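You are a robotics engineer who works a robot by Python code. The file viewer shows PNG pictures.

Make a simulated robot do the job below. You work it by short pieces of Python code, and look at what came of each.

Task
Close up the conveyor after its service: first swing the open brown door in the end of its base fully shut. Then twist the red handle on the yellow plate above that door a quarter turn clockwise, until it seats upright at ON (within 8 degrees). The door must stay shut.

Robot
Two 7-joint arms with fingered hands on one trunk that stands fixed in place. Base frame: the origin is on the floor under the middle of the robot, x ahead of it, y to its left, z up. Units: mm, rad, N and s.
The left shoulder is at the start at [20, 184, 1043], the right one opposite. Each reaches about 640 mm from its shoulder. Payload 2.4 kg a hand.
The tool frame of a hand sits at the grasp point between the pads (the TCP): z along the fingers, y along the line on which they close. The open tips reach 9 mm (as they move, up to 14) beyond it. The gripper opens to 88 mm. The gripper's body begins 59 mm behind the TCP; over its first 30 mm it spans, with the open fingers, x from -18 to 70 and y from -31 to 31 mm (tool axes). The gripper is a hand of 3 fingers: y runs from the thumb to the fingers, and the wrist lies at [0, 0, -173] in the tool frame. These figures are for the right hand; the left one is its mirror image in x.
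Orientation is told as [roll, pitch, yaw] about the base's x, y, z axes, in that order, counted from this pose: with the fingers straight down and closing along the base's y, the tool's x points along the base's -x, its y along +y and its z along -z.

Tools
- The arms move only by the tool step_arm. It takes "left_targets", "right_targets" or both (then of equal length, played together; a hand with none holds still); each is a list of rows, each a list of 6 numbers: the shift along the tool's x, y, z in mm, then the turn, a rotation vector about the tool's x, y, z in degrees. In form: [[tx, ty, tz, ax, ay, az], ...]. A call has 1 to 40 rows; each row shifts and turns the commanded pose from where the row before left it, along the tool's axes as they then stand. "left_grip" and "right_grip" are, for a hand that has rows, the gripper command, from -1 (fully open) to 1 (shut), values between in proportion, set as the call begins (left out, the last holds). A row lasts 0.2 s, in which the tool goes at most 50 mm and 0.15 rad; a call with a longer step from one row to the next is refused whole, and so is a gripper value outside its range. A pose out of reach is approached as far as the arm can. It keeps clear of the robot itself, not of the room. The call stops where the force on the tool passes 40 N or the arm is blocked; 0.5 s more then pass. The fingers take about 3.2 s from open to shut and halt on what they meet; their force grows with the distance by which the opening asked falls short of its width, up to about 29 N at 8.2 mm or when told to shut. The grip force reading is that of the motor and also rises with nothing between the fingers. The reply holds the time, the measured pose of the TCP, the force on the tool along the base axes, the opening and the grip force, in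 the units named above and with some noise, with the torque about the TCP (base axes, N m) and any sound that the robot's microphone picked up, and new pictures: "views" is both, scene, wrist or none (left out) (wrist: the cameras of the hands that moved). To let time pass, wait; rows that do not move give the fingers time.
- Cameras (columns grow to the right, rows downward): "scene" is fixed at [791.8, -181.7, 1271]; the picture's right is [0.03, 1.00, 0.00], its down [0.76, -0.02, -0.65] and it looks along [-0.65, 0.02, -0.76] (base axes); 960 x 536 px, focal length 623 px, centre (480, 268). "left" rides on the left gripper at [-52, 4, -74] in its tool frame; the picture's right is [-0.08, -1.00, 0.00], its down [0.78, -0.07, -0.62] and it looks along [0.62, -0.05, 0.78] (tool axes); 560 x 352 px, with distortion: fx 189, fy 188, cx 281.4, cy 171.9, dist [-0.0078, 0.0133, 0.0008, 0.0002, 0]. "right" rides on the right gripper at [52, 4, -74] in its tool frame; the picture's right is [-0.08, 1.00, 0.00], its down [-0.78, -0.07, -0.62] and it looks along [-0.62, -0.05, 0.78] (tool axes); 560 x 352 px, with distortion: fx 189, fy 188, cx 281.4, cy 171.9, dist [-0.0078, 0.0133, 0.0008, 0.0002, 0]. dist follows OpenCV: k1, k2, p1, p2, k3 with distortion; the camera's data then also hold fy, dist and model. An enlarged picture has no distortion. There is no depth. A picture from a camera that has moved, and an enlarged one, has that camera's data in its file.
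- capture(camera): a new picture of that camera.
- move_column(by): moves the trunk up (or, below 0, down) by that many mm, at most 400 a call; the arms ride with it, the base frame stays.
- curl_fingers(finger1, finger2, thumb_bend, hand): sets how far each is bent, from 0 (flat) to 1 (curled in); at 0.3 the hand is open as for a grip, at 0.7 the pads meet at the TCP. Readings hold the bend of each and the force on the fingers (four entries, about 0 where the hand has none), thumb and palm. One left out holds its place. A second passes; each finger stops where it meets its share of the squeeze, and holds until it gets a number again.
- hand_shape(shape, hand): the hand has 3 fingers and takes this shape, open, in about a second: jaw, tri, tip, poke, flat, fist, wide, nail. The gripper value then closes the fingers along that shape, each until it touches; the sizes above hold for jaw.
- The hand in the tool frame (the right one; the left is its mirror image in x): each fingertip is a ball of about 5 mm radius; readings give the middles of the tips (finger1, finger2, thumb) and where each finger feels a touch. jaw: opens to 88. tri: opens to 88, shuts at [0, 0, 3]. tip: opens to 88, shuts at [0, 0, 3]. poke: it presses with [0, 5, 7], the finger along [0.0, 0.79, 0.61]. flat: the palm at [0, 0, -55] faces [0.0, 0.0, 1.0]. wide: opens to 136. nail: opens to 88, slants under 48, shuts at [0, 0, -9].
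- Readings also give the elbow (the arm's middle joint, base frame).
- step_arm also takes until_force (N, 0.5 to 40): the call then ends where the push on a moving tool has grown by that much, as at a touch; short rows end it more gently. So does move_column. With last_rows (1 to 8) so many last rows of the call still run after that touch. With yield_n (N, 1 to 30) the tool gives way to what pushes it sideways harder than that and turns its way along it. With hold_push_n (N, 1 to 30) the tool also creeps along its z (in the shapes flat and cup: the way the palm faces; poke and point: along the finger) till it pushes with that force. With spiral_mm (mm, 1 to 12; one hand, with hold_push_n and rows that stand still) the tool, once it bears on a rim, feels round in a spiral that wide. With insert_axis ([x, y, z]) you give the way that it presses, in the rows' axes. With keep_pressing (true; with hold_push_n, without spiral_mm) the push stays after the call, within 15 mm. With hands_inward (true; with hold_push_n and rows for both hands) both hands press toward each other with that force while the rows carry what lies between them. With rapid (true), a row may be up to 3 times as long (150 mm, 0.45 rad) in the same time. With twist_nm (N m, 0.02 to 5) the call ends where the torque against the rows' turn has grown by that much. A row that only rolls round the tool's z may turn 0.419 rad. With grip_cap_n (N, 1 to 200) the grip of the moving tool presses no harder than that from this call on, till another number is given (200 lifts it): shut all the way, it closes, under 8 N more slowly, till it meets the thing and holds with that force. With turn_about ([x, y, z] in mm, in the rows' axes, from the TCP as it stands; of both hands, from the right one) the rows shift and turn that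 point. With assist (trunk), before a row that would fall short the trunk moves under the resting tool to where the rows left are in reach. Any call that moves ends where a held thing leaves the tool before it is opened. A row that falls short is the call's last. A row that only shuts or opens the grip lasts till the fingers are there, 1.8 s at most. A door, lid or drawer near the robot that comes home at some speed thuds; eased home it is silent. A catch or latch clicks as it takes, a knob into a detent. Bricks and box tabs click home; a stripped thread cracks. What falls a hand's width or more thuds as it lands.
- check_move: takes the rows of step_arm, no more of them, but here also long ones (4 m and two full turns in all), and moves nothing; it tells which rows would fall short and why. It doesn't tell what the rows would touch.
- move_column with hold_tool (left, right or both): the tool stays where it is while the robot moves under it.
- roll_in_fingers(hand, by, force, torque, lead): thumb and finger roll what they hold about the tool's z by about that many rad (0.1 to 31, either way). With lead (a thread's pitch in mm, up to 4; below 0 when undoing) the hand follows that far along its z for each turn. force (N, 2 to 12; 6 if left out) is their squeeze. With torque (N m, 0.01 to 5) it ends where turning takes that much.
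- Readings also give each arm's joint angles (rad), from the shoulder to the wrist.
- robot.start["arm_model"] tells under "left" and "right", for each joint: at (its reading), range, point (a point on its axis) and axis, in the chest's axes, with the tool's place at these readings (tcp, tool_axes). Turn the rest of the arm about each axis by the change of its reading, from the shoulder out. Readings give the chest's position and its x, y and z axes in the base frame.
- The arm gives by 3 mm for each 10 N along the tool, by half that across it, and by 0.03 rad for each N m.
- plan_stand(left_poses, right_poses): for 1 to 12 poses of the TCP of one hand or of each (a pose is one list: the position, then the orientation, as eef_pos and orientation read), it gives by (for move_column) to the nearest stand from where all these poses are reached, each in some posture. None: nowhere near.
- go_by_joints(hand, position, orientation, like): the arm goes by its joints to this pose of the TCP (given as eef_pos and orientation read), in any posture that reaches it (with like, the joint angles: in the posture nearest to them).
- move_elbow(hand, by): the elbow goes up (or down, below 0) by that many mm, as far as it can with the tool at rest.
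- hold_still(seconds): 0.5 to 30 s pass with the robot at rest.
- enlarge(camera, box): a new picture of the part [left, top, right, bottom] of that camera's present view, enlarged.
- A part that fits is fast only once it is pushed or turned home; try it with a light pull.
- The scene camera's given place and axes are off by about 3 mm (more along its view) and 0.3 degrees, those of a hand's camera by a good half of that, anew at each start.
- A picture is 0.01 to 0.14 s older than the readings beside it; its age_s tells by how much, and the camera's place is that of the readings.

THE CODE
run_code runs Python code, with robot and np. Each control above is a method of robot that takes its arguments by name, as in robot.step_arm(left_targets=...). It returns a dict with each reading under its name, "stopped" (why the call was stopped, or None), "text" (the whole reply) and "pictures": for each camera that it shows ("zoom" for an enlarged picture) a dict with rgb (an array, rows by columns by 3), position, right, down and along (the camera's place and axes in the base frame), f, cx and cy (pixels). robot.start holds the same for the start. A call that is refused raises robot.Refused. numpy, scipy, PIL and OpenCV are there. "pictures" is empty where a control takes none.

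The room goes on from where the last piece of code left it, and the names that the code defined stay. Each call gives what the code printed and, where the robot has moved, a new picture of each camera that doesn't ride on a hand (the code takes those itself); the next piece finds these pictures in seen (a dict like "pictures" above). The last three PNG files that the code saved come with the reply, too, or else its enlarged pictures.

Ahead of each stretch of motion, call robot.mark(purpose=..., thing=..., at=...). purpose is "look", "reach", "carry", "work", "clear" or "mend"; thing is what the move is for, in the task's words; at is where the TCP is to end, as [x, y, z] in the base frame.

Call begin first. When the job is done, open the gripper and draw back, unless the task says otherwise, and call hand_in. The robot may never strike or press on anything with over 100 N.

Request:
begin()

```text
The code runs in /workdir/runs/start0.
time_s: 0.0
left_eef_pos: [224.4, -26.6, 857.6]
left_orientation: [0.0, 0.0, -0.001]
left_ft_force: [-0.4, -0.3, 0.0]
left_ft_torque: [0.03, 0.0, -0.01]
left_grip_width: 87.8
left_finger_force: 0.1
left_shape: jaw
left_bend: [0.3, 0.3, 0.3]
left_finger forces: [0.0, 0.0, 0.0, 0.0, 0.0, 0.0]
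left_fingertips: [[-7.5, 48.9, 3.3], [7.9, 48.8, 3.1], [0.1, -50.4, 3.0]]
left_joint angles: [1.92, 0.068, 1.223, 1.993, 1.78, 1.147, 0.248]
left_elbow: [250.9, 178.5, 1119.3]
right_eef_pos: [235.0, -270.7, 912.0]
right_orientation: [0.002, 0.001, -0.002]
right_ft_force: [-0.7, -0.3, 0.0]
right_ft_torque: [-0.03, 0.04, -0.03]
right_grip_width: 88.2
right_finger_force: 0.0
right_shape: jaw
right_bend: [0.3, 0.3, 0.3]
right_finger forces: [0.0, 0.0, 0.1, 0.1, 0.0, 0.0]
right_fingertips: [[8.0, 48.9, 3.5], [-7.6, 48.6, 3.5], [-0.1, -50.8, 2.9]]
right_joint angles: [2.951, 0.415, -0.22, 2.309, -0.621, -0.635, -1.36]
right_elbow: [89.0, -286.1, 1251.6]
trunk travel left (down, up): [-256.0, 574.0]
chest position: [0.4, -0.8, 1043.2]
chest axes: [[1.0, -0.0004, -0.0002], [0.0004, 1.0, 0.0001], [0.0002, -0.0001, 1.0]]
at 0 s; pictures: scene
```

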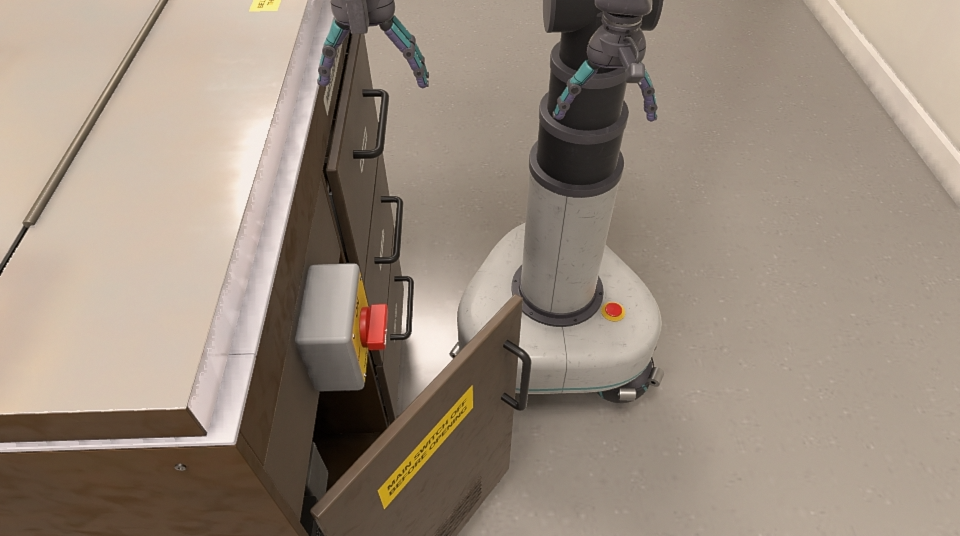

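```python
from PIL import Image
import json
print({k:v for k,v in robot.start.items() if k not in ('pictures','text')})
p=robot.start['pictures']['scene']
print({k:v for k,v in p.items() if k!='rgb'})
Image.fromarray(p['rgb']).resize((1920,1072),Image.LANCZOS).save('s.png')
L=robot.capture(camera='left');R=robot.capture(camera='right')
for n,c in (('left',L),('right',R)):
    q=c['pictures'][n]
    print({k:v for k,v in q.items() if k!='rgb'})
    Image.fromarray(q['rgb']).resize((1120,704),Image.LANCZOS).save(n+'.png')
```

```text
{'stopped': None, 'time_s': 0.0, 'left_eef_pos': [224.4, -26.6, 857.6], 'left_orientation': [0.0, 0.0, -0.001], 'left_ft_force': [-0.4, -0.3, 0.0], 'left_ft_torque': [0.03, 0.0, -0.01], 'left_grip_width': 87.8, 'left_finger_force': 0.1, 'left_shape': 'jaw', 'left_bend': [0.3, 0.3, 0.3], 'left_finger forces': [0.0, 0.0, 0.0, 0.0, 0.0, 0.0], 'left_fingertips': [[-7.5, 48.9, 3.3], [7.9, 48.8, 3.1], [0.1, -50.4, 3.0]], 'left_joint angles': [1.92, 0.068, 1.223, 1.993, 1.78, 1.147, 0.248], 'left_elbow': [250.9, 178.5, 1119.3], 'right_eef_pos': [235.0, -270.7, 912.0], 'right_orientation': [0.002, 0.001, -0.002], 'right_ft_force': [-0.7, -0.3, 0.0], 'right_ft_torque': [-0.03, 0.04, -0.03], 'right_grip_width': 88.2, 'right_finger_force': 0.0, 'right_shape': 'jaw', 'right_bend': [0.3, 0.3, 0.3], 'right_finger forces': [0.0, 0.0, 0.1, 0.1, 0.0, 0.0], 'right_fingertips': [[8.0, 48.9, 3.5], [-7.6, 48.6, 3.5], [-0.1, -50.8, 2.9]], 'right_joint angles': [2.951, 0.415, -0.22, 2.309, -0.621, -0.635, -1.36], 'right_elbow': [89.0, -286.1, 1251.6], 'trunk travel left (down, up)': [-256.0, 574.0], 'chest position': [0.4, -0.8, 1043.2], 'chest axes': [[1.0, -0.0004, -0.0002], [0.0004, 1.0, 0.0001], [0.0002, -0.0001, 1.0]], 'arm_model': {'left': {'at': [1.92004, 0.06789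, 1.22348, 1.99404, 1.77954, 1.14633, 0.24819], 'range': [[-1.15192, 2.96706], [-0.40143, 2.56563], [-2.56563, 2.56563], [0.03491, 2.51327], [-2.86234, 2.86234], [-2.00713, 2.00713], [-3.00197, 3.00197]], 'point': [[19.8, 123.3, 0.2], [19.8, 184.4, 0.2], [87.0, 189.3, 24.7], [248.6, 176.1, 74.1], [257.1, 105.2, 50.0], [223.4, -27.4, -11.9], [223.4, -27.4, -66.9]], 'axis': [[0.0, -1.0, 0.0001], [-0.3423, 0.0001, 0.9396], [-0.9374, -0.0678, -0.3415], [0.3002, 0.3394, -0.8914], [0.2241, 0.8833, 0.4118], [0.9692, -0.2461, 0.0003], [-0.0003, 0.0001, 1.0]], 'slides': [False, False, False, False, False, False, False], 'tcp': [223.5, -27.5, -185.0], 'tool_axes': [[-1.0, 0.0004, -0.0003], [0.0004, 1.0, -0.0001], [0.0003, -0.0001, -1.0]]}, 'right': {'at': [2.95065, 0.41452, -0.21956, 2.30872, -0.62081, -0.6346, -1.36014], 'range': [[-1.15192, 2.96706], [-0.40143, 2.56563], [-2.56563, 2.56563], [0.03491, 2.51327], [-2.86234, 2.86234], [-2.00713, 2.00713], [-3.00197, 3.00197]], 'point': [[19.8, -123.1, 0.2], [19.8, -184.2, 0.3], [32.2, -213.1, 64.7], [85.9, -285.8, 208.1], [146.9, -288.4, 163.9], [234.0, -269.8, 43.0], [234.0, -269.9, -12.0]], 'axis': [[0.0, -1.0, 0.0001], [0.9819, 0.0, -0.1895], [0.1735, -0.4027, 0.8987], [0.2884, 0.8933, 0.3447], [0.58, 0.1234, -0.8052], [0.2086, -0.978, 0.0003], [0.0002, -0.0003, -1.0]], 'slides': [False, False, False, False, False, False, False], 'tcp': [234.0, -269.9, -130.1], 'tool_axes': [[-1.0, 0.0005, -0.0002], [0.0005, 1.0, -0.0003], [0.0002, -0.0003, -1.0]]}}}
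{'position': array([ 791.8, -181.7, 1271. ]), 'right': array([0.0297, 0.9996, 0.    ]), 'down': array([ 0.7605, -0.0226, -0.649 ]), 'along': array([-0.6487,  0.0193, -0.7608]), 'f': 623.4, 'cx': 480.0, 'cy': 268.0, 'age_s': 0.021}
{'position': array([274.4, -24.1, 931.4]), 'right': array([ 8.350e-02, -9.965e-01, -9.000e-04]), 'down': array([-0.781, -0.066,  0.621]), 'along': array([-0.6188, -0.0512, -0.7839]), 'f': 189.0, 'cx': 281.4, 'cy': 171.9, 'fy': 188.0, 'dist': array([-0.0078,  0.0133,  0.0008,  0.0002,  0.    ]), 'model': 'radial', 'age_s': 0.03}
{'position': array([ 182.5, -266. ,  986.7]), 'right': array([ 8.700e-02,  9.962e-01, -4.000e-04]), 'down': array([ 0.7809, -0.068 ,  0.6209]), 'along': array([ 0.6185, -0.0545, -0.7838]), 'f': 189.0, 'cx': 281.4, 'cy': 171.9, 'fy': 188.0, 'dist': array([-0.0078,  0.0133,  0.0008,  0.0002,  0.    ]), 'model': 'radial', 'age_s': 0.013}
at 0 s; pictures: s.png, left.png, right.png
```

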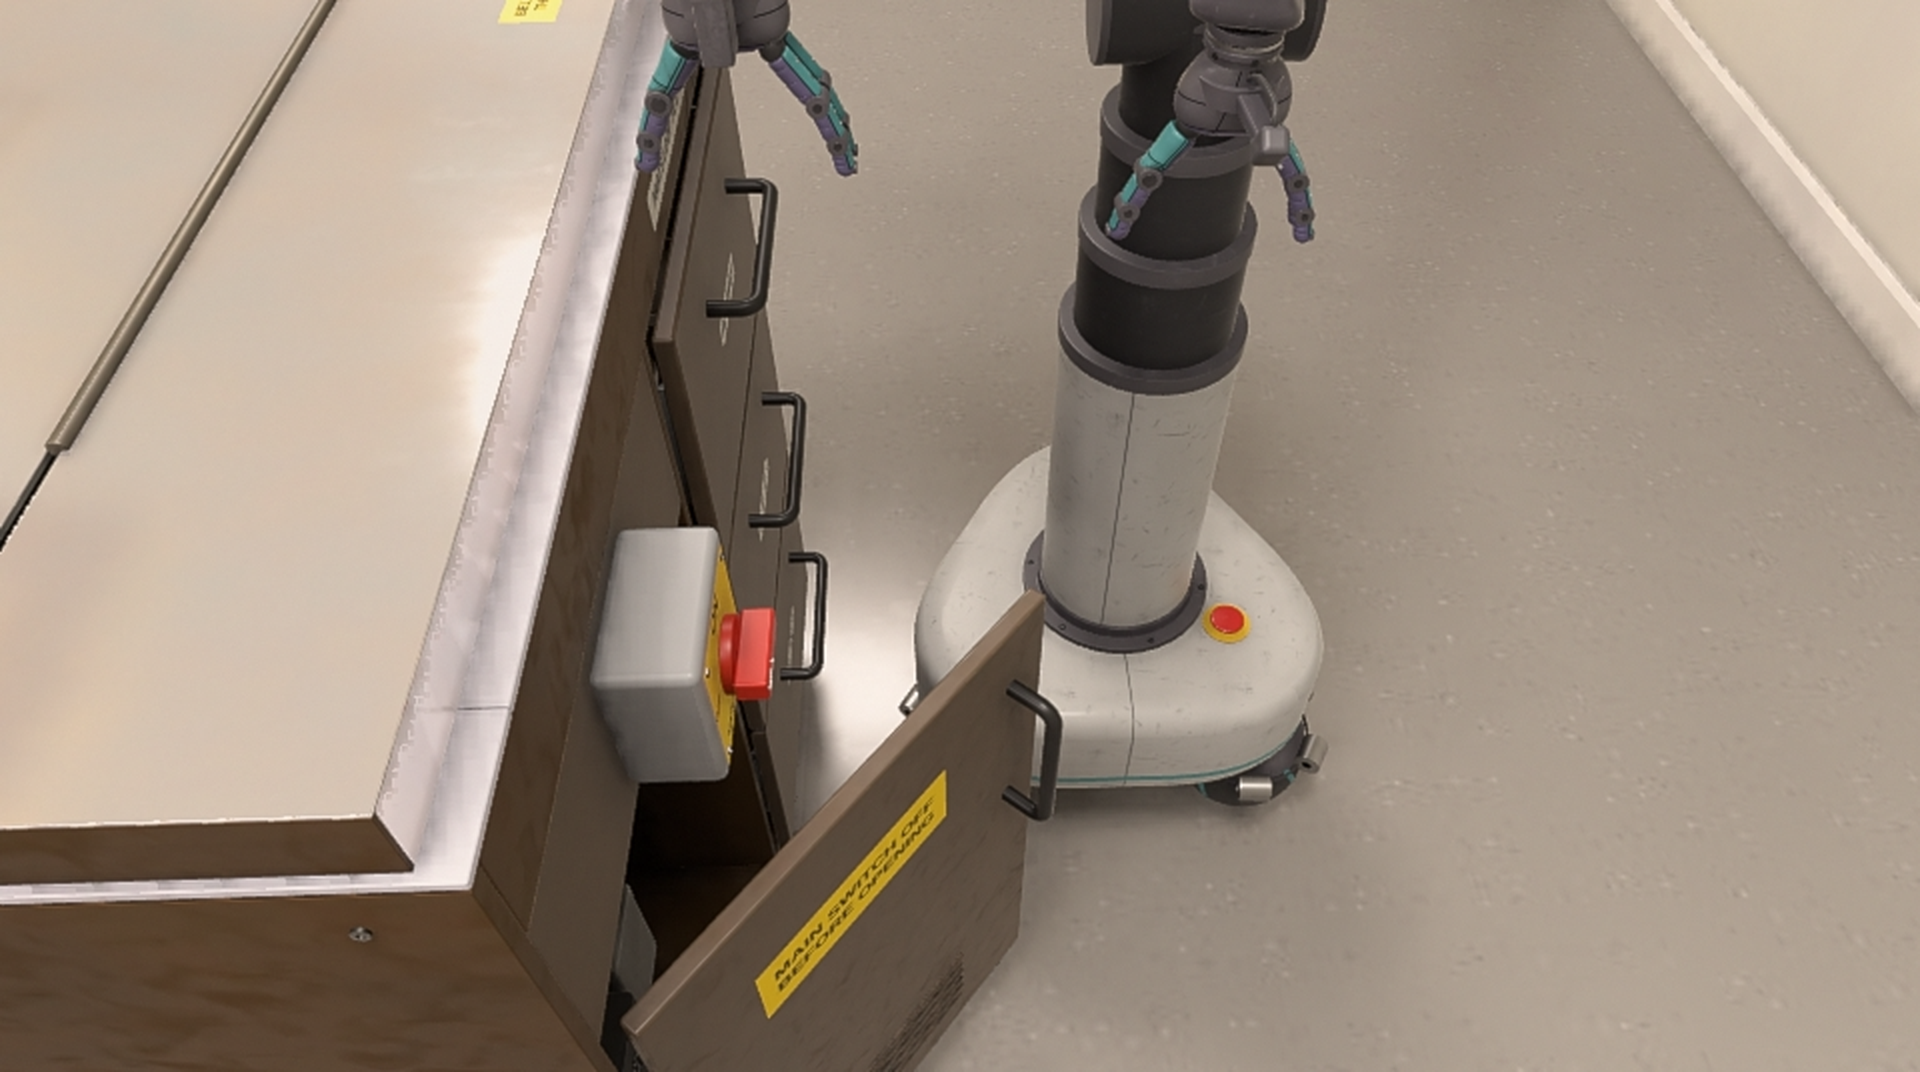

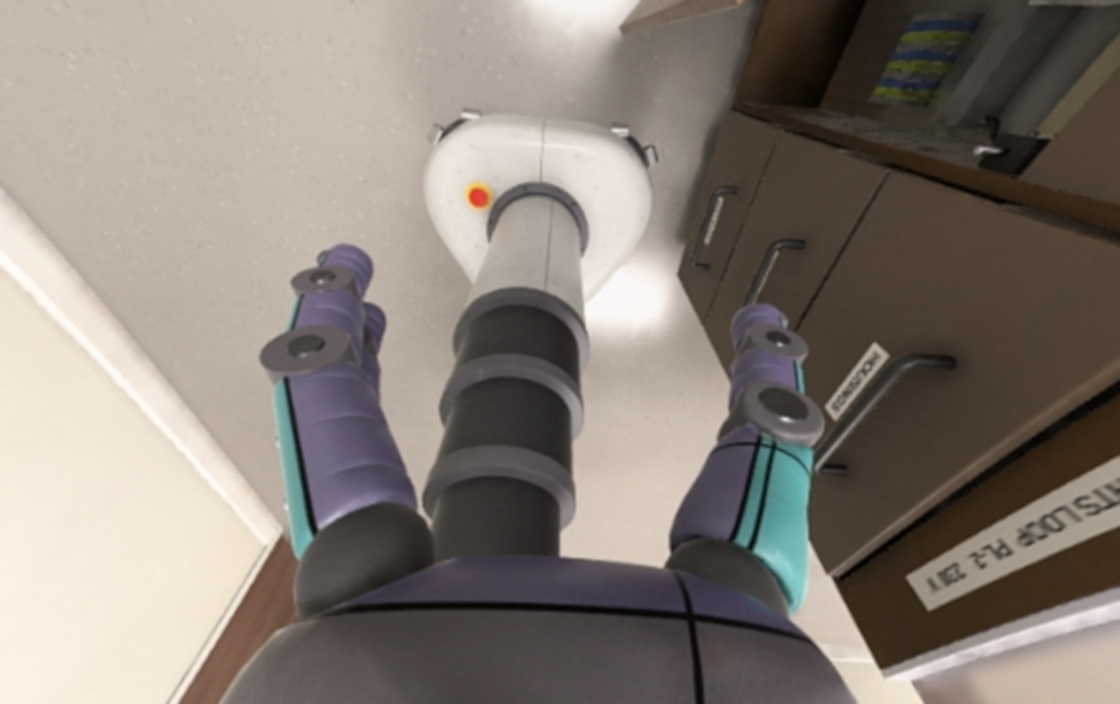

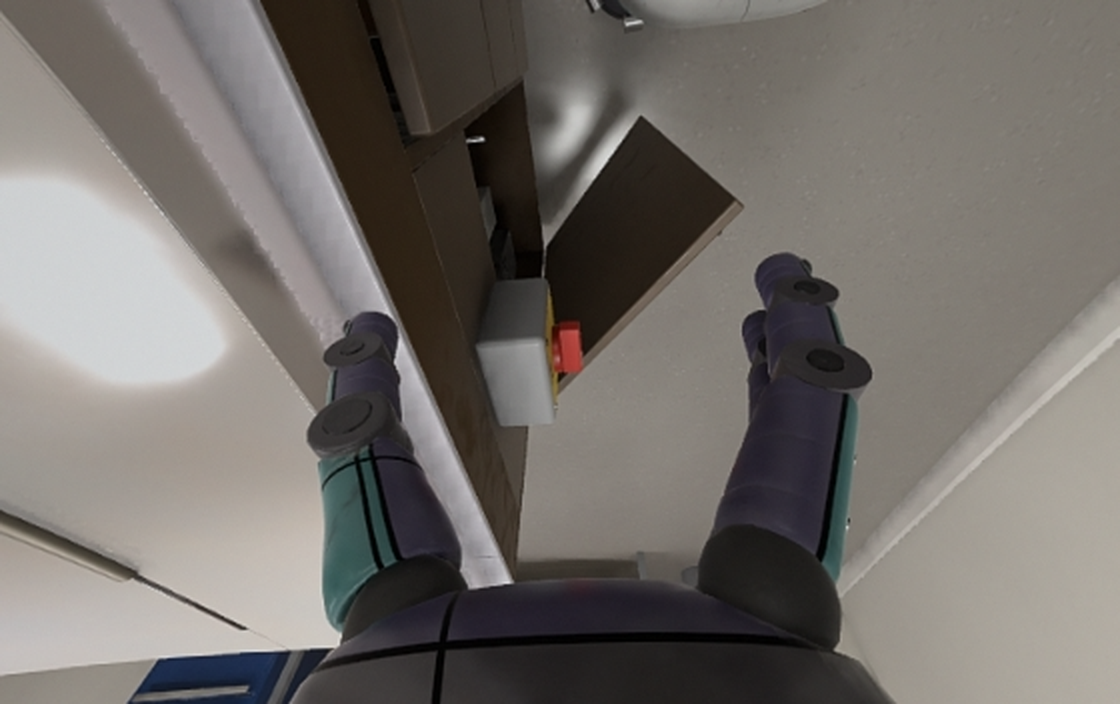

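```python
import cv2
S0=robot.start['pictures']['scene']; R0=R['pictures']['right']; L0=L['pictures']['left']
def zoom(cam,box,name):
    z=robot.enlarge(camera=cam,box=box)['pictures']['zoom']
    Image.fromarray(z['rgb']).save(name)
    print(name,z['rgb'].shape,{k:v for k,v in z.items() if k!='rgb'})
    return z
Z1=zoom('scene',[270,240,430,410],'z1.png')
Z2=zoom('right',[220,40,390,230],'z2.png')
Z3=zoom('scene',[290,280,560,536],'z3.png')
```

```text
z1.png (536, 960, 3) {'position': array([ 791.8, -181.7, 1271. ]), 'right': array([0.0297, 0.9996, 0.    ]), 'down': array([ 0.7605, -0.0226, -0.649 ]), 'along': array([-0.6487,  0.0193, -0.7608]), 'f': 1965.7, 'cx': 889.9, 'cy': 88.3, 'age_s': 0.021}
z2.png (350, 560, 3) {'position': array([ 182.5, -266. ,  986.7]), 'right': array([ 8.700e-02,  9.962e-01, -4.000e-04]), 'down': array([ 0.7809, -0.068 ,  0.6209]), 'along': array([ 0.6185, -0.0545, -0.7838]), 'f': 345.7, 'cx': 236.7, 'cy': 243.0, 'age_s': 0.013}
z3.png (536, 960, 3) {'position': array([ 791.8, -181.7, 1271. ]), 'right': array([0.0297, 0.9996, 0.    ]), 'down': array([ 0.7605, -0.0226, -0.649 ]), 'along': array([-0.6487,  0.0193, -0.7608]), 'f': 1305.3, 'cx': 595.2, 'cy': -25.1, 'age_s': 0.021}
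at 0 s; pictures: z1.png, z2.png, z3.png
```

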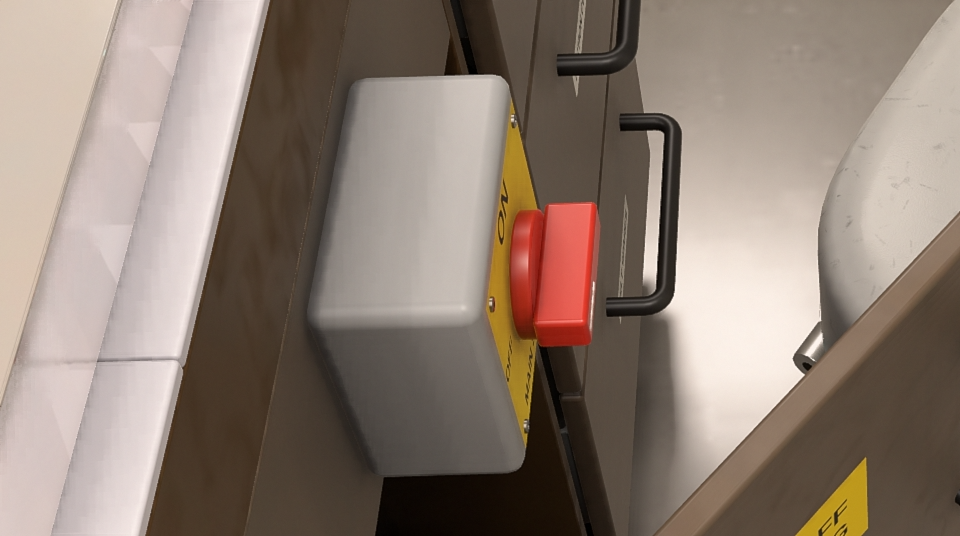

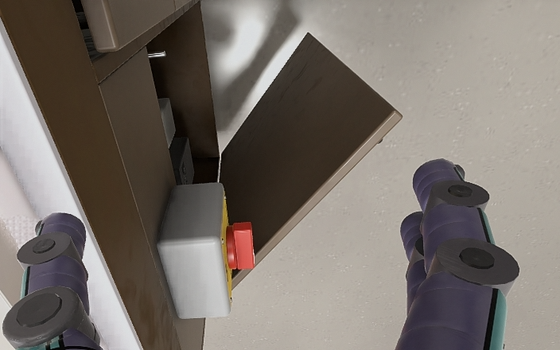

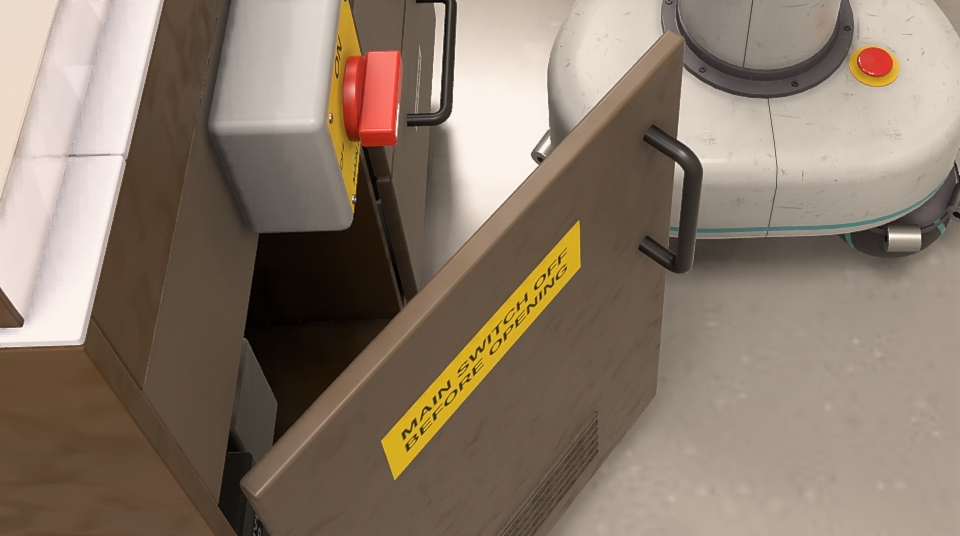

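```python
def ray(c,u,v):
    if 'dist' in c and c['dist'] is not None:
        K=np.array([[c['f'],0,c['cx']],[0,c['fy'],c['cy']],[0,0,1]])
        x,y=cv2.undistortPoints(np.array([[[u,v]]],float),K,np.array(c['dist']))[0,0]
    else:
        x=(u-c['cx'])/c['f'];y=(v-c['cy'])/c['f']
    d=np.array(c['right'])*x+np.array(c['down'])*y+np.array(c['along'])
    return np.array(c['position'],float),d/np.linalg.norm(d)
def tri(*obs):
    A=np.zeros((3,3));b=np.zeros(3);rs=[ray(*o) for o in obs]
    for o,d in rs:
        M=np.eye(3)-np.outer(d,d);A+=M;b+=M@o
    P=np.linalg.solve(A,b)
    return P.round(1),[round(float(np.linalg.norm(np.cross(P-o,d))),1) for o,d in rs]
def proj(c,P):
    d=np.array(P,float)-c['position'];x=d@c['right'];y=d@c['down'];z=d@c['along']
    if 'dist' in c and c['dist'] is not None:
        K=np.array([[c['f'],0,c['cx']],[0,c['fy'],c['cy']],[0,0,1]])
        return cv2.projectPoints(np.array([[x,y,z]]),np.zeros(3),np.zeros(3),K,np.array(c['dist']))[0][0,0]
    return np.array([c['cx']+c['f']*x/z,c['cy']+c['f']*y/z])
def onplane(c,u,v,n,k):
    o,d=ray(c,u,v);n=np.array(n,float);return (o+d*(k-o@n)/(d@n)).round(1)
def zoom2(cam,box,name,s=2):
    z=robot.enlarge(camera=cam,box=box)['pictures']['zoom']
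    im=Image.fromarray(z['rgb']);im.resize((im.width*s,im.height*s),Image.LANCZOS).save(name)
    return z
Z4=zoom2('right',[230,130,320,220],'z4.png')
Z5=zoom2('right',[290,45,400,130],'z5.png')
Z6=zoom2('right',[180,20,300,150],'z6.png')
print('door top free',tri((Z3,676,35),(Z2,400,113)))
```

```text
door top free (array([ 306. , -117.6,  643.6]), [0.5, 0.5])
at 0 s; pictures: z4.png, z5.png, z6.png
```

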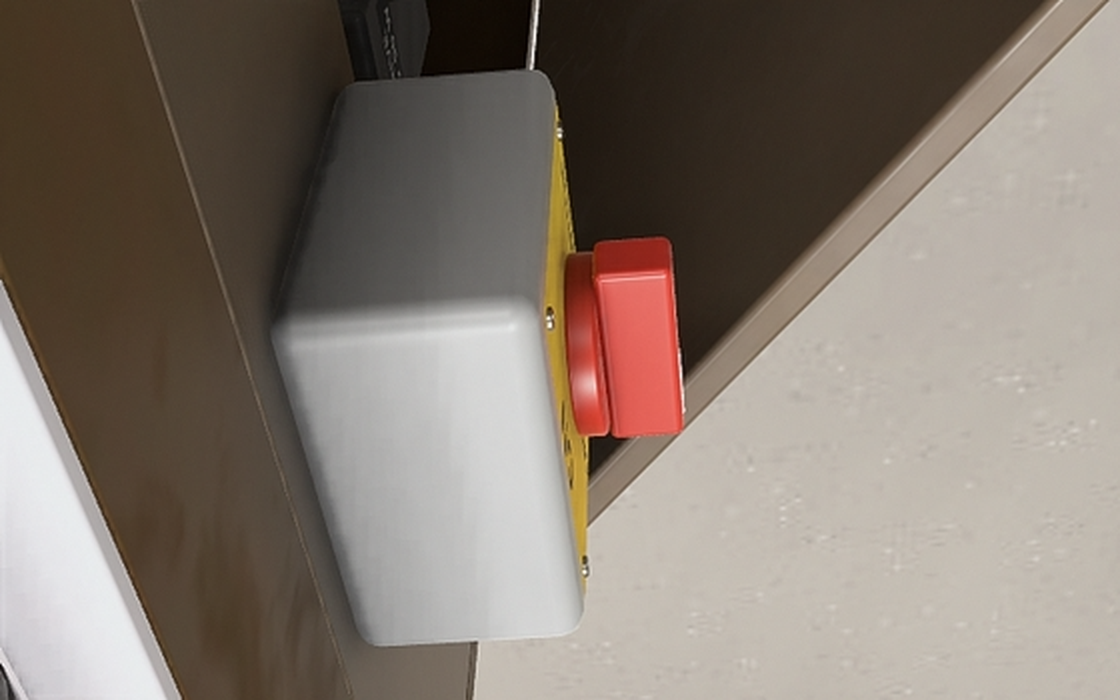

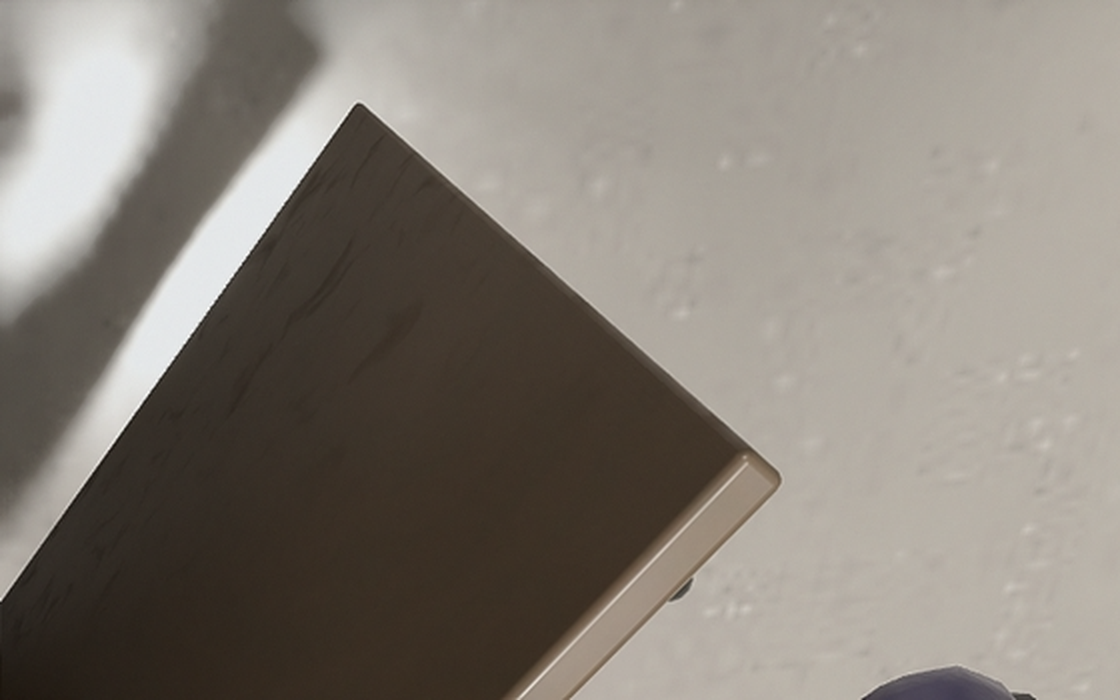

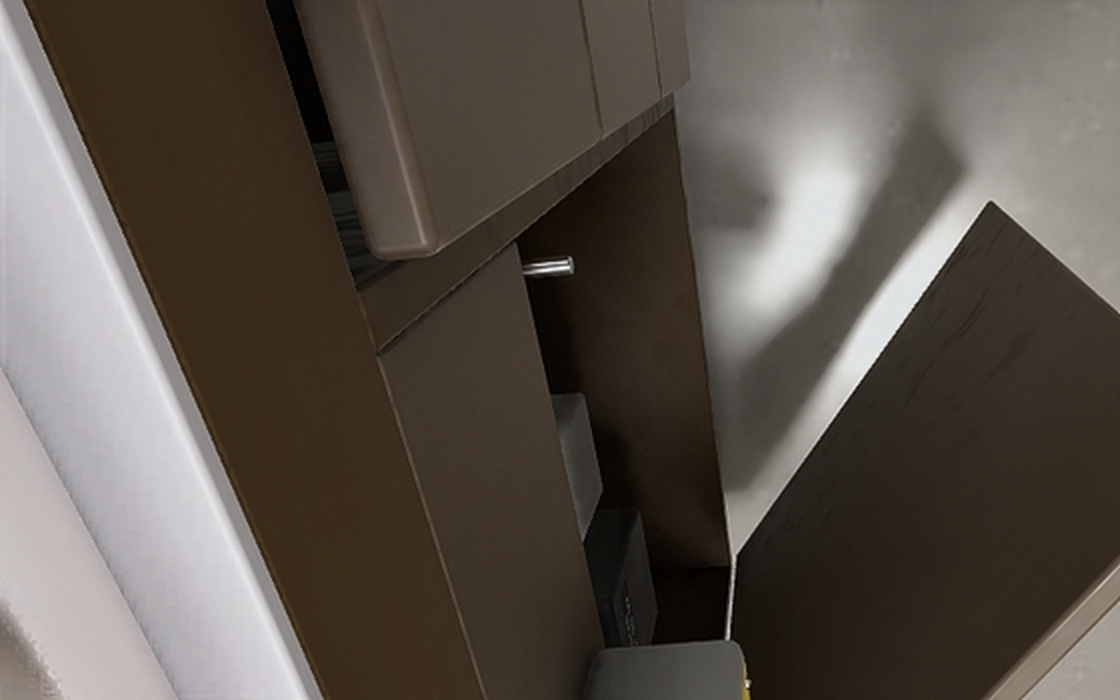

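```python
def h(u,v): return ((u+0.5)/2-0.5,(v+0.5)/2-0.5)
print('screw top near robot',tri((Z1,514,120),(Z4,*h(550,318))))
print('screw top far',tri((Z1,492,303),(Z4,*h(586,566))))
print('handle top outer -x',tri((Z1,596,204),(Z4,*h(667,273))))
print('handle top inner -x',tri((Z1,548,205),(Z4,*h(598,277))))
print('handle top outer +x',tri((Z1,586,321),(Z4,*h(682,433))))
print('handle top inner +x',tri((Z1,536,321),(Z4,*h(613,436))))
print('door top outer',tri((Z3,684,38),(Z5,*h(780,481))))
print('door top inner',tri((Z3,668,31),(Z5,*h(746,453))))
print('door bottom',tri((Z3,657,394),(Z5,*h(361,103))))
print('box top wall -x',tri((Z1,352,80),(Z4,*h(275,330))))
print('box top wall +x',tri((Z1,308,318),(Z4,*h(368,645))))
for z in (640,645,650):
    print(z,'hinge top',onplane(Z3,241,484,[0,0,1],z),onplane(Z3,256,497,[0,0,1],z),'free',onplane(Z3,668,31,[0,0,1],z),onplane(Z3,684,38,[0,0,1],z))
Z7=zoom2('scene',[480,285,560,425],'z7.png',1)
Z8=zoom2('scene',[280,470,360,536],'z8.png',1)
Z9=zoom2('left',[400,0,560,130],'z9.png',2)
```

```text
screw top near robot (array([ 362.4, -295.4,  755.1]), [1.5, 1.5])
screw top far (array([ 436.8, -295.4,  754.3]), [1.5, 1.5])
handle top outer -x (array([ 375.6, -270.9,  724.4]), [0.7, 0.7])
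handle top inner -x (array([ 375.5, -287. ,  724.3]), [1.3, 1.3])
handle top outer +x (array([ 424.2, -270.7,  724.3]), [1.1, 1.1])
handle top inner +x (array([ 423.7, -287.3,  724.3]), [0.9, 0.9])
door top outer (array([ 309.5, -113.9,  644.2]), [0.4, 0.4])
door top inner (array([ 303. , -122.7,  643.5]), [0.1, 0.1])
door bottom (array([ 304.4, -113.6,   96.8]), [3.9, 3.9])
box top wall -x (array([ 352.7, -348.5,  765.8]), [2.4, 2.4])
box top wall +x (array([ 448.3, -348.4,  764.8]), [2.1, 2.1])
640 hinge top [ 567.7 -344.   640. ] [ 574. -336.  640.] free [ 300.3 -122.4  640. ] [ 306. -113.  640.]
645 hinge top [ 569.4 -342.7  645. ] [ 575.7 -334.8  645. ] free [ 304.2 -122.9  645. ] [ 309.8 -113.6  645. ]
650 hinge top [ 571.2 -341.4  650. ] [ 577.4 -333.5  650. ] free [ 308.1 -123.4  650. ] [ 313.7 -114.1  650. ]
at 0 s; pictures: z7.png, z8.png, z9.png
```

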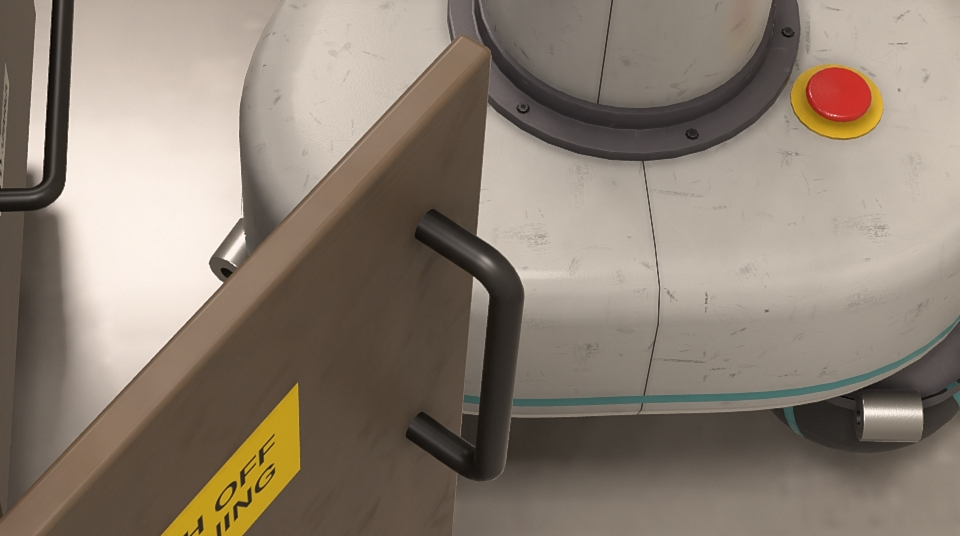

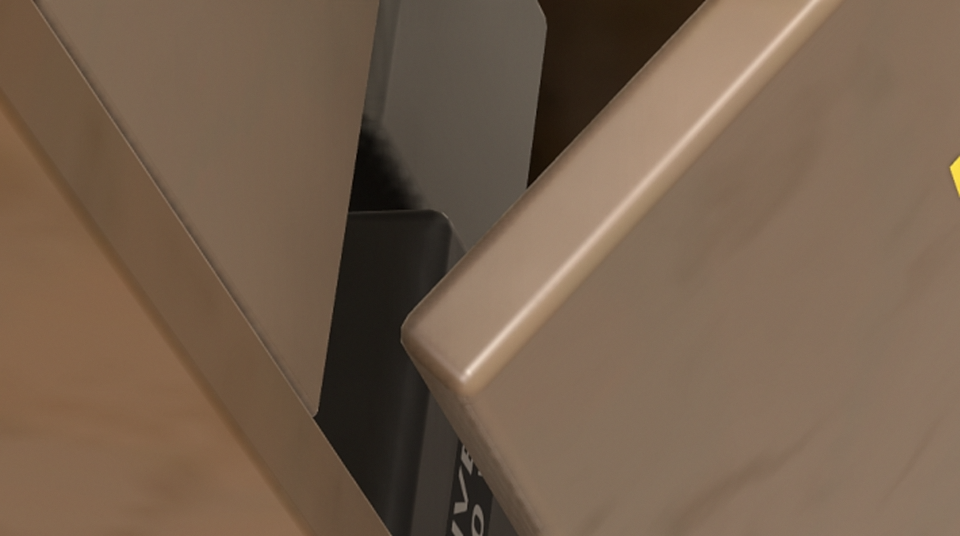

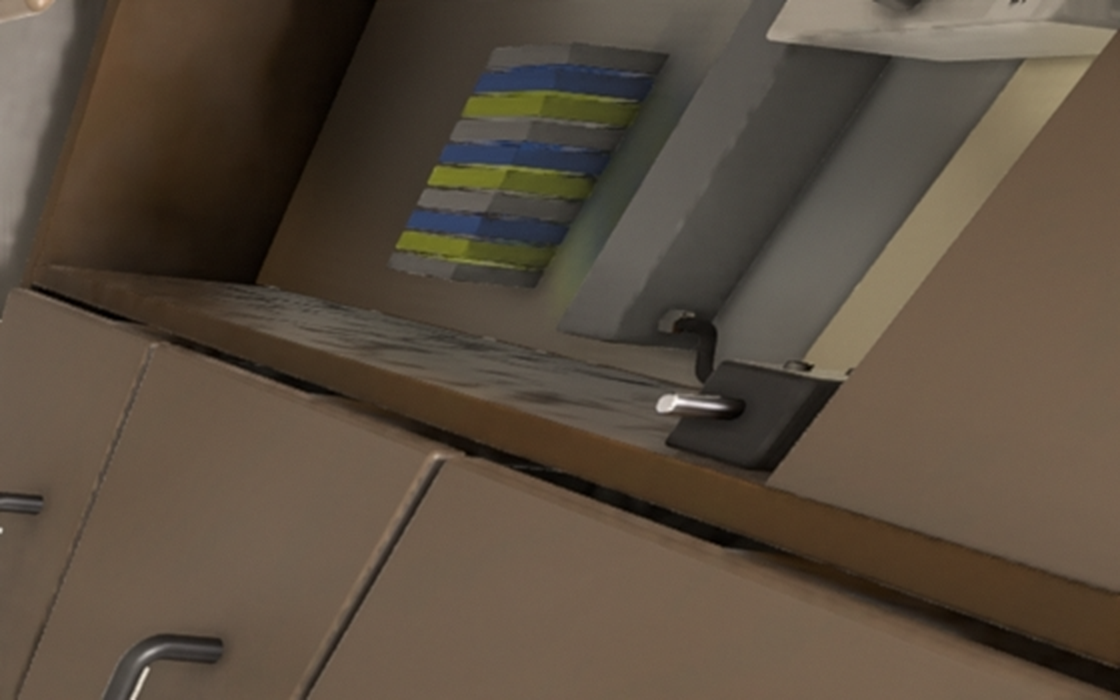

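```python
Z10=zoom2('right',[220,260,280,310],'z10.png',2)
print('seam',tri((Z1,183,362),(R0,249.5,278.5)))
for z in (644,):
    a=onplane(Z8,401,330,[0,0,1],z);b=onplane(Z8,468,392,[0,0,1],z);c=onplane(Z7,460,35,[0,0,1],z);d=onplane(Z7,491,52,[0,0,1],z)
    print(a,b,c,d, np.degrees(np.arctan2(*(d-b)[[1,0]])),np.linalg.norm(d-b))
u=(d-b)/np.linalg.norm(d-b);n=np.array([u[1],-u[0],0]);print(u,n)
h1=onplane(Z7,424,223,n,n@b);h2=onplane(Z7,413,424,n,n@b);print('handle feet',h1,h2,(h1-b)@u)
print('bar',onplane(Z7,507,290,u,u@h1),onplane(Z7,489,468,u,u@h1))
print('label',onplane(Z3,580,221,n,n@b),onplane(Z3,395,479,n,n@b))
print('panel lower corner',onplane(Z8,316,416,[0,1,0],-348.5))
print('panel lower corner -x',tri((Z6,*h(516,243)),(Z9,*h(767,484))))
print('plunger tip',tri((Z6,*h(573,265)),(Z9,*h(664,404))))
print('drawer corner',tri((Z6,*h(436,252)),(S0,336,171)))
print('drawer corner 2',tri((Z6,*h(603,137)),(Z9,*h(441,460))))
for y in(-348,):
  print('top corner',onplane(S0,236,445,[0,1,0],y),onplane(S0,255,354,[0,1,0],y),onplane(S0,316,100,[0,1,0],y))
print('drawer handle',tri((S0,353,154),(L0,477,181)),tri((S0,363,92),(L0,423,235)),tri((S0,380,153),(L0,452,181)))
```

```text
seam (array([ 517.7, -350.7,  848.9]), [1.1, 1.1])
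[ 568.6 -343.6  644. ] [ 576.3 -334.4  644. ] [ 302.3 -122.7  644. ] [ 309.8 -112.9  644. ] 140.26852279892617 346.53210529473307
[-0.76904851  0.63919041  0.        ] [0.63919041 0.76904851 0.        ]
handle feet [ 336.1 -134.8  582.9] [ 336.  -134.7  442.7] 312.30785934813315
bar [ 358.8 -107.5  574.9] [ 359.1 -107.2  449. ]
label [ 389.3 -179.   568.1] [ 521.6 -289.   511. ]
panel lower corner [ 583.4 -348.5  658.1]
panel lower corner -x (array([ 226.1, -348.3,  647.8]), [1.6, 1.6])
plunger tip (array([ 238.2, -339.3,  614.6]), [1.8, 1.8])
drawer corner (array([ 210.9, -335.5,  775. ]), [2.5, 2.5])
drawer corner 2 (array([ 208.4, -331.4,  558.4]), [1.7, 1.7])
top corner [ 596.5 -348.   855.6] [ 524.2 -348.   860.6] [ 188.8 -348.   860.9]
drawer handle (array([ 108.1, -336.6,  714.8]), [2.5, 2.5]) (array([ -39.8, -336.9,  714. ]), [3.5, 3.5]) (array([ 105.3, -299.8,  714.3]), [1.8, 1.8])
at 0 s; pictures: z10.png
```

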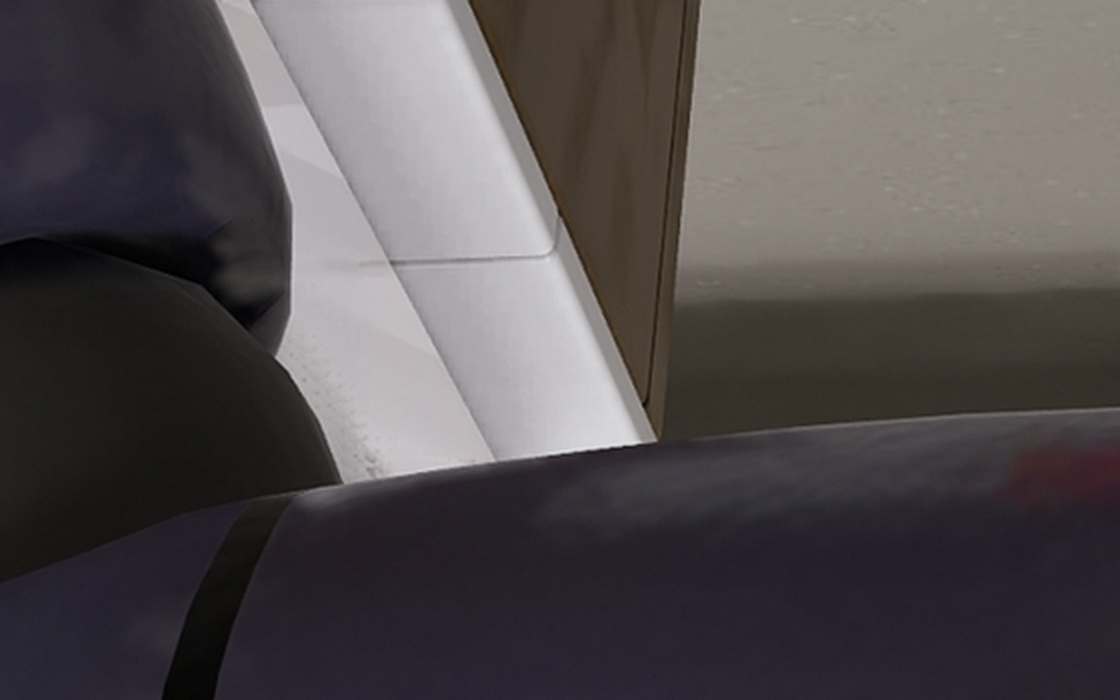

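```python
from scipy.spatial.transform import Rotation as Ro, Slerp
from scipy.optimize import least_squares
RB=np.diag([-1.,1,-1])
def o2R(o): return Ro.from_euler('xyz',o).as_matrix()@RB
def R2o(Rm): return Ro.from_matrix(Rm@RB.T).as_euler('xyz')
def ori(tilt,yaw=0,roll=0):
    return Ro.from_euler('z',yaw,degrees=True).as_matrix()@Ro.from_euler('x',-(90-tilt),degrees=True).as_matrix()@RB@Ro.from_euler('z',roll,degrees=True).as_matrix()
def rows_of(p0,R0_,poses):
    rows=[];p=np.array(p0,float);Rm=R0_
    for q,Q in poses:
        q=np.array(q,float)
        rows.append([float(x) for x in np.r_[Rm.T@(q-p),Ro.from_matrix(Rm.T@Q).as_rotvec(degrees=True)]]);p,Rm=q,Q
    return rows
AM=robot.start['arm_model']
def fk(q,hand='right'):
    m=AM[hand];Rm=np.eye(3);t=np.zeros(3);pts=[]
    for i in range(7):
        p=np.array(m['point'][i]);a=np.array(m['axis'][i]);pts.append(Rm@p+t)
        Ri=Ro.from_rotvec(a/np.linalg.norm(a)*(q[i]-m['at'][i])).as_matrix()
        t=t+Rm@(p-Ri@p);Rm=Rm@Ri
    return Rm@np.array(m['tcp'])+t,Rm@np.array(m['tool_axes']).T,np.array(pts)
def ik(p,Rm,q0,cz,hand='right',w=3):
    c=np.array([0.4,-0.8,cz]);rg=np.array(AM[hand]['range'])
    def f(q):
        a,B,_=fk(q,hand);return np.r_[a+c-p,200*Ro.from_matrix(B@Rm.T).as_rotvec(),w*(q-q0)]
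    s=least_squares(f,np.clip(q0,rg[:,0]+.021,rg[:,1]-.021),bounds=(rg[:,0]+.02,rg[:,1]-.02))
    return s.x,np.linalg.norm(s.fun[:6]),fk(s.x,hand)[2]+c
st=robot.start
p0=np.array(st['right_eef_pos']);Rs=o2R(st['right_orientation'])
way=[((385,-125,720),ori(45,-15)),((385,-135,612),ori(30,-15)),((365,-150,612),ori(30,-15)),((315,-235,612),ori(30,-8)),((297,-326,612),ori(30,0)),((330,-240,650),ori(15,0)),((400,-235,717),ori(0)),((400,-277,717),ori(0)),((400,-277,717),ori(0,0,90))]
print(robot.plan_stand(right_poses=[list(map(float,np.r_[p,R2o(Q)])) for p,Q in way])['text'])
for D in (130,170,210):
    print('D',D)
    print(robot.check_move(right_targets=rows_of(p0,Rs,[(np.array(p)+[0,0,D],Q) for p,Q in way]))['text'])
    q=np.array(st['right_joint angles'])
    for p,Q in way:
        q,e,pts=ik(np.array(p,float),Q,q,1043.2-D);print(p,q.round(2),round(e,1),pts[3].round())
```

```text
solution.py:74: UserWarning: Gimbal lock detected. Setting third angle to zero since it is not possible to uniquely determine all angles.
by: None
D 130
right hand would fall short: row 1, 2, 3 (row 1: the arm would meet the other arm; short by 12.0 mm and 0.052 rad; another posture of the arm reaches the last pose; with assist the robot looks for a place from which the rows are in reach)
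right fingertips at the last pose, as now bent (base frame): [[448.0, -280.0, 840.0], [448.0, -280.0, 856.0], [349.0, -279.0, 848.0]]
(385, -125, 720) [ 1.84 -0.38  0.17  0.86 -0.64 -1.55 -0.66] 0.4 [239. -92. 947.]
(385, -135, 612) [ 1.2  -0.38  0.27  0.23 -1.16 -1.74 -0.68] 26.1 [216. -90. 811.]
(365, -150, 612) [ 1.18 -0.36  0.26  0.23 -1.16 -1.77 -0.68] 9.2 [215. -93. 805.]
(315, -235, 612) [ 1.61 -0.12  0.26  1.33 -1.26 -1.37 -0.21] 0.2 [ 258. -149.  897.]
(297, -326, 612) [ 1.7   0.04  0.08  1.65 -1.58 -1.13 -0.05] 0.1 [ 261. -192.  917.]
(330, -240, 650) [ 1.61 -0.22  0.19  1.32 -1.34 -1.55 -0.24] 0.1 [ 253. -128.  896.]
(400, -235, 717) [ 1.49 -0.28  0.06  0.79 -1.41 -1.81 -0.67] 0.2 [ 247. -118.  869.]
(400, -277, 717) [ 1.54 -0.19  0.04  0.92 -1.44 -1.71 -0.61] 0.0 [ 254. -139.  881.]
(400, -277, 717) [ 1.54 -0.22 -0.03  0.92 -1.38 -1.68  0.96] 0.1 [ 253. -133.  881.]
D 170
right hand would fall short: row 2, 3 (row 2: the arm would meet the other arm; short by 105.0 mm and 0.262 rad; another posture of the arm reaches the last pose; with assist the robot looks for a place from which the rows are in reach)
right fingertips at the last pose, as now bent (base frame): [[448.0, -280.0, 880.0], [448.0, -280.0, 896.0], [349.0, -279.0, 888.0]]
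(385, -125, 720) [ 1.97 -0.38  0.18  0.92 -0.6  -1.59 -0.71] 0.4 [233. -92. 936.]
(385, -135, 612) [ 1.29 -0.38  0.37  0.25 -1.23 -1.84 -0.72] 14.0 [223. -87. 788.]
(365, -150, 612) [ 1.39 -0.32  0.4   0.51 -1.19 -1.81 -0.59] 0.1 [ 236. -101.  809.]
(315, -235, 612) [ 1.75 -0.03  0.37  1.49 -1.32 -1.46 -0.18] 0.1 [ 260. -167.  891.]
(297, -326, 612) [ 1.85  0.15  0.17  1.8  -1.65 -1.25 -0.07] 0.1 [ 255. -217.  913.]
(330, -240, 650) [ 1.76 -0.14  0.31  1.48 -1.39 -1.63 -0.22] 0.1 [ 257. -144.  892.]
(400, -235, 717) [ 1.67 -0.23  0.18  1.   -1.47 -1.85 -0.64] 0.1 [ 253. -125.  872.]
(400, -277, 717) [ 1.72 -0.14  0.14  1.11 -1.51 -1.76 -0.59] 0.0 [ 258. -148.  882.]
(400, -277, 717) [ 1.72 -0.16  0.11  1.11 -1.47 -1.74  0.98] 0.1 [ 257. -143.  883.]
D 210
right hand would fall short: row 2 (row 2: the arm would meet the other arm; short by 77.0 mm and 0.192 rad; another posture of the arm reaches the last pose; with assist the robot looks for a place from which the rows are in reach)
right fingertips at the last pose, as now bent (base frame): [[448.0, -280.0, 920.0], [448.0, -280.0, 936.0], [349.0, -279.0, 928.0]]
(385, -125, 720) [ 2.08 -0.38  0.19  0.93 -0.57 -1.65 -0.77] 0.3 [225. -92. 918.]
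(385, -135, 612) [ 1.39 -0.38  0.39  0.29 -1.22 -1.92 -0.76] 4.1 [231. -87. 770.]
(365, -150, 612) [ 1.6  -0.27  0.46  0.79 -1.14 -1.81 -0.5 ] 0.1 [ 248. -110.  818.]
(315, -235, 612) [ 1.89  0.    0.41  1.61 -1.3  -1.5  -0.2 ] 0.1 [ 255. -175.  886.]
(297, -326, 612) [ 2.    0.2   0.2   1.91 -1.63 -1.3  -0.12] 0.1 [ 245. -227.  908.]
(330, -240, 650) [ 1.91 -0.11  0.35  1.61 -1.37 -1.66 -0.24] 0.1 [ 252. -150.  888.]
(400, -235, 717) [ 1.83 -0.22  0.22  1.14 -1.46 -1.86 -0.65] 0.1 [ 251. -128.  869.]
(400, -277, 717) [ 1.87 -0.13  0.17  1.24 -1.51 -1.78 -0.61] 0.0 [ 254. -150.  878.]
(400, -277, 717) [ 1.87 -0.15  0.13  1.24 -1.47 -1.75  0.95] 0.1 [ 253. -145.  879.]
at 0 s; pictures: scene
```

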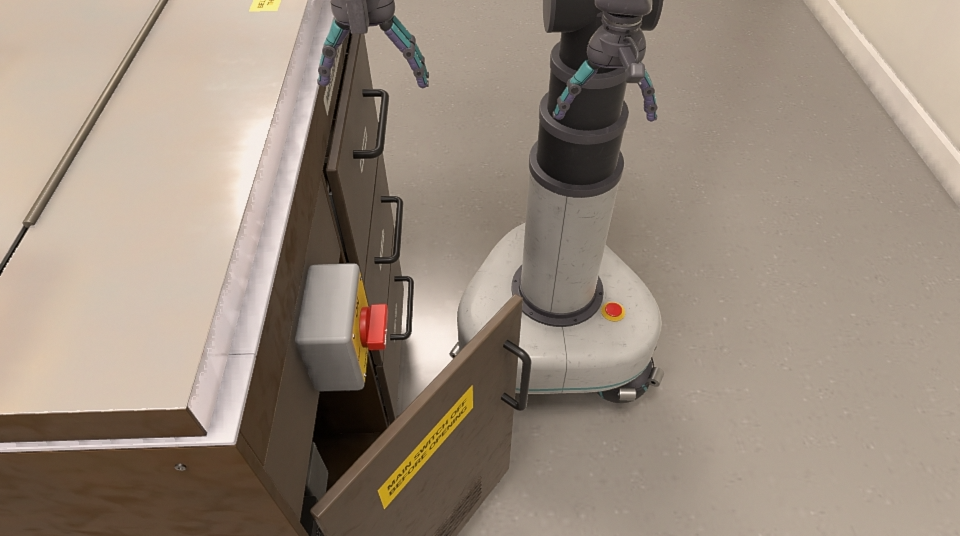

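```python
import warnings; warnings.filterwarnings('ignore')
H=np.array([571.,-341.]); A0=39.7
def dax(a):
    a=np.radians(a);return np.array([-np.cos(a),np.sin(a)]),np.array([np.sin(a),np.cos(a)])
OFF=(b[:2]-H)@dax(A0)[1];print('outer face off hinge',OFF)
def dpt(a,r,off,z):
    u,n=dax(a);return np.r_[H+u*r+n*(OFF+off),z]
body=np.array([[x,y,z] for x in np.linspace(-18,70,9) for y in np.linspace(-31,31,13) for z in (-59,-74,-89)])
def clear(p,Q,a):
    P=body@Q.T+p;u,n=dax(a);r=(P[:,:2]-H)@u;o=(P[:,:2]-H)@n-OFF
    def bd(X,lo,hi): return np.linalg.norm(np.maximum(0,np.maximum(np.array(lo)-X,X-np.array(hi))),axis=1).min().round()
    X=np.c_[r,o,P[:,2]]
    return bd(X,[0,-13,90],[347,0,644]),bd(X,[305,0,436],[319,43,590]),bd(P,[352,-348,668],[448,-270,766])
for D in (190,220,245):
  for t0,y0 in ((50,0),(50,-10),(55,-15),(45,-10),(55,-25)):
    way=[(dpt(A0,275,32,620),ori(t0,y0))]
    for s in (0,.25,.5,.75,1):
        way.append((dpt(A0*(1-s),275,8,620),ori(t0+(30-t0)*s,y0*(1-s))))
    cl=[clear(*way[i+1],A0*(1-s))[0] for i,s in enumerate((0,.25,.5,.75,1))]
    way+=[((320,-255,650),ori(20,0)),((400,-235,717),ori(0)),((400,-277,717),ori(0)),((400,-277,717),ori(0,0,95)),((400,-220,717),ori(0,0,90))]
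    print(D,t0,y0,cl,robot.check_move(right_targets=rows_of(p0,Rs,[(np.array(p)+[0,0,D],Q) for p,Q in way]))['text'].split('\n')[0])
```

```text
outer face off hinge 8.463506496142164
190 50 0 [np.float64(15.0), np.float64(22.0), np.float64(31.0), np.float64(42.0), np.float64(54.0)] right hand would fall short: row 1 (row 1: the arm would meet the other arm; short by 5.0 mm and 0.017 rad; the last pose is in reach with the trunk moved by -50.0 mm; with assist the robot looks for a place from which the rows are in reach)
190 50 -10 [np.float64(22.0), np.float64(28.0), np.float64(35.0), np.float64(44.0), np.float64(54.0)] right hand would fall short: row 1 (row 1: the arm would meet the other arm; short by 9.0 mm and 0.035 rad; the last pose is in reach with the trunk moved by -50.0 mm; with assist the robot looks for a place from which the rows are in reach)
190 55 -15 [np.float64(26.0), np.float64(31.0), np.float64(37.0), np.float64(45.0), np.float64(54.0)] every row is in reach
190 45 -10 [np.float64(22.0), np.float64(28.0), np.float64(36.0), np.float64(45.0), np.float64(54.0)] right hand would fall short: row 1 (row 1: the arm would meet the other arm; short by 17.0 mm and 0.052 rad; the last pose is in reach with the trunk moved by -50.0 mm; with assist the robot looks for a place from which the rows are in reach)
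190 55 -25 [np.float64(33.0), np.float64(37.0), np.float64(42.0), np.float64(48.0), np.float64(54.0)] every row is in reach
220 50 0 [np.float64(15.0), np.float64(22.0), np.float64(31.0), np.float64(42.0), np.float64(54.0)] every row is in reach
220 50 -10 [np.float64(22.0), np.float64(28.0), np.float64(35.0), np.float64(44.0), np.float64(54.0)] every row is in reach
220 55 -15 [np.float64(26.0), np.float64(31.0), np.float64(37.0), np.float64(45.0), np.float64(54.0)] every row is in reach
220 45 -10 [np.float64(22.0), np.float64(28.0), np.float64(36.0), np.float64(45.0), np.float64(54.0)] right hand would fall short: row 1 (row 1: the arm would meet the other arm; short by 9.0 mm and 0.035 rad; another posture of the arm reaches the last pose; with assist the robot looks for a place from which the rows are in reach)
220 55 -25 [np.float64(33.0), np.float64(37.0), np.float64(42.0), np.float64(48.0), np.float64(54.0)] every row is in reach
245 50 0 [np.float64(15.0), np.float64(22.0), np.float64(31.0), np.float64(42.0), np.float64(54.0)] every row is in reach
245 50 -10 [np.float64(22.0), np.float64(28.0), np.float64(35.0), np.float64(44.0), np.float64(54.0)] every row is in reach
245 55 -15 [np.float64(26.0), np.float64(31.0), np.float64(37.0), np.float64(45.0), np.float64(54.0)] every row is in reach
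245 45 -10 [np.float64(22.0), np.float64(28.0), np.float64(36.0), np.float64(45.0), np.float64(54.0)] every row is in reach
245 55 -25 [np.float64(33.0), np.float64(37.0), np.float64(42.0), np.float64(48.0), np.float64(54.0)] every row is in reach
at 0 s; pictures: scene
```

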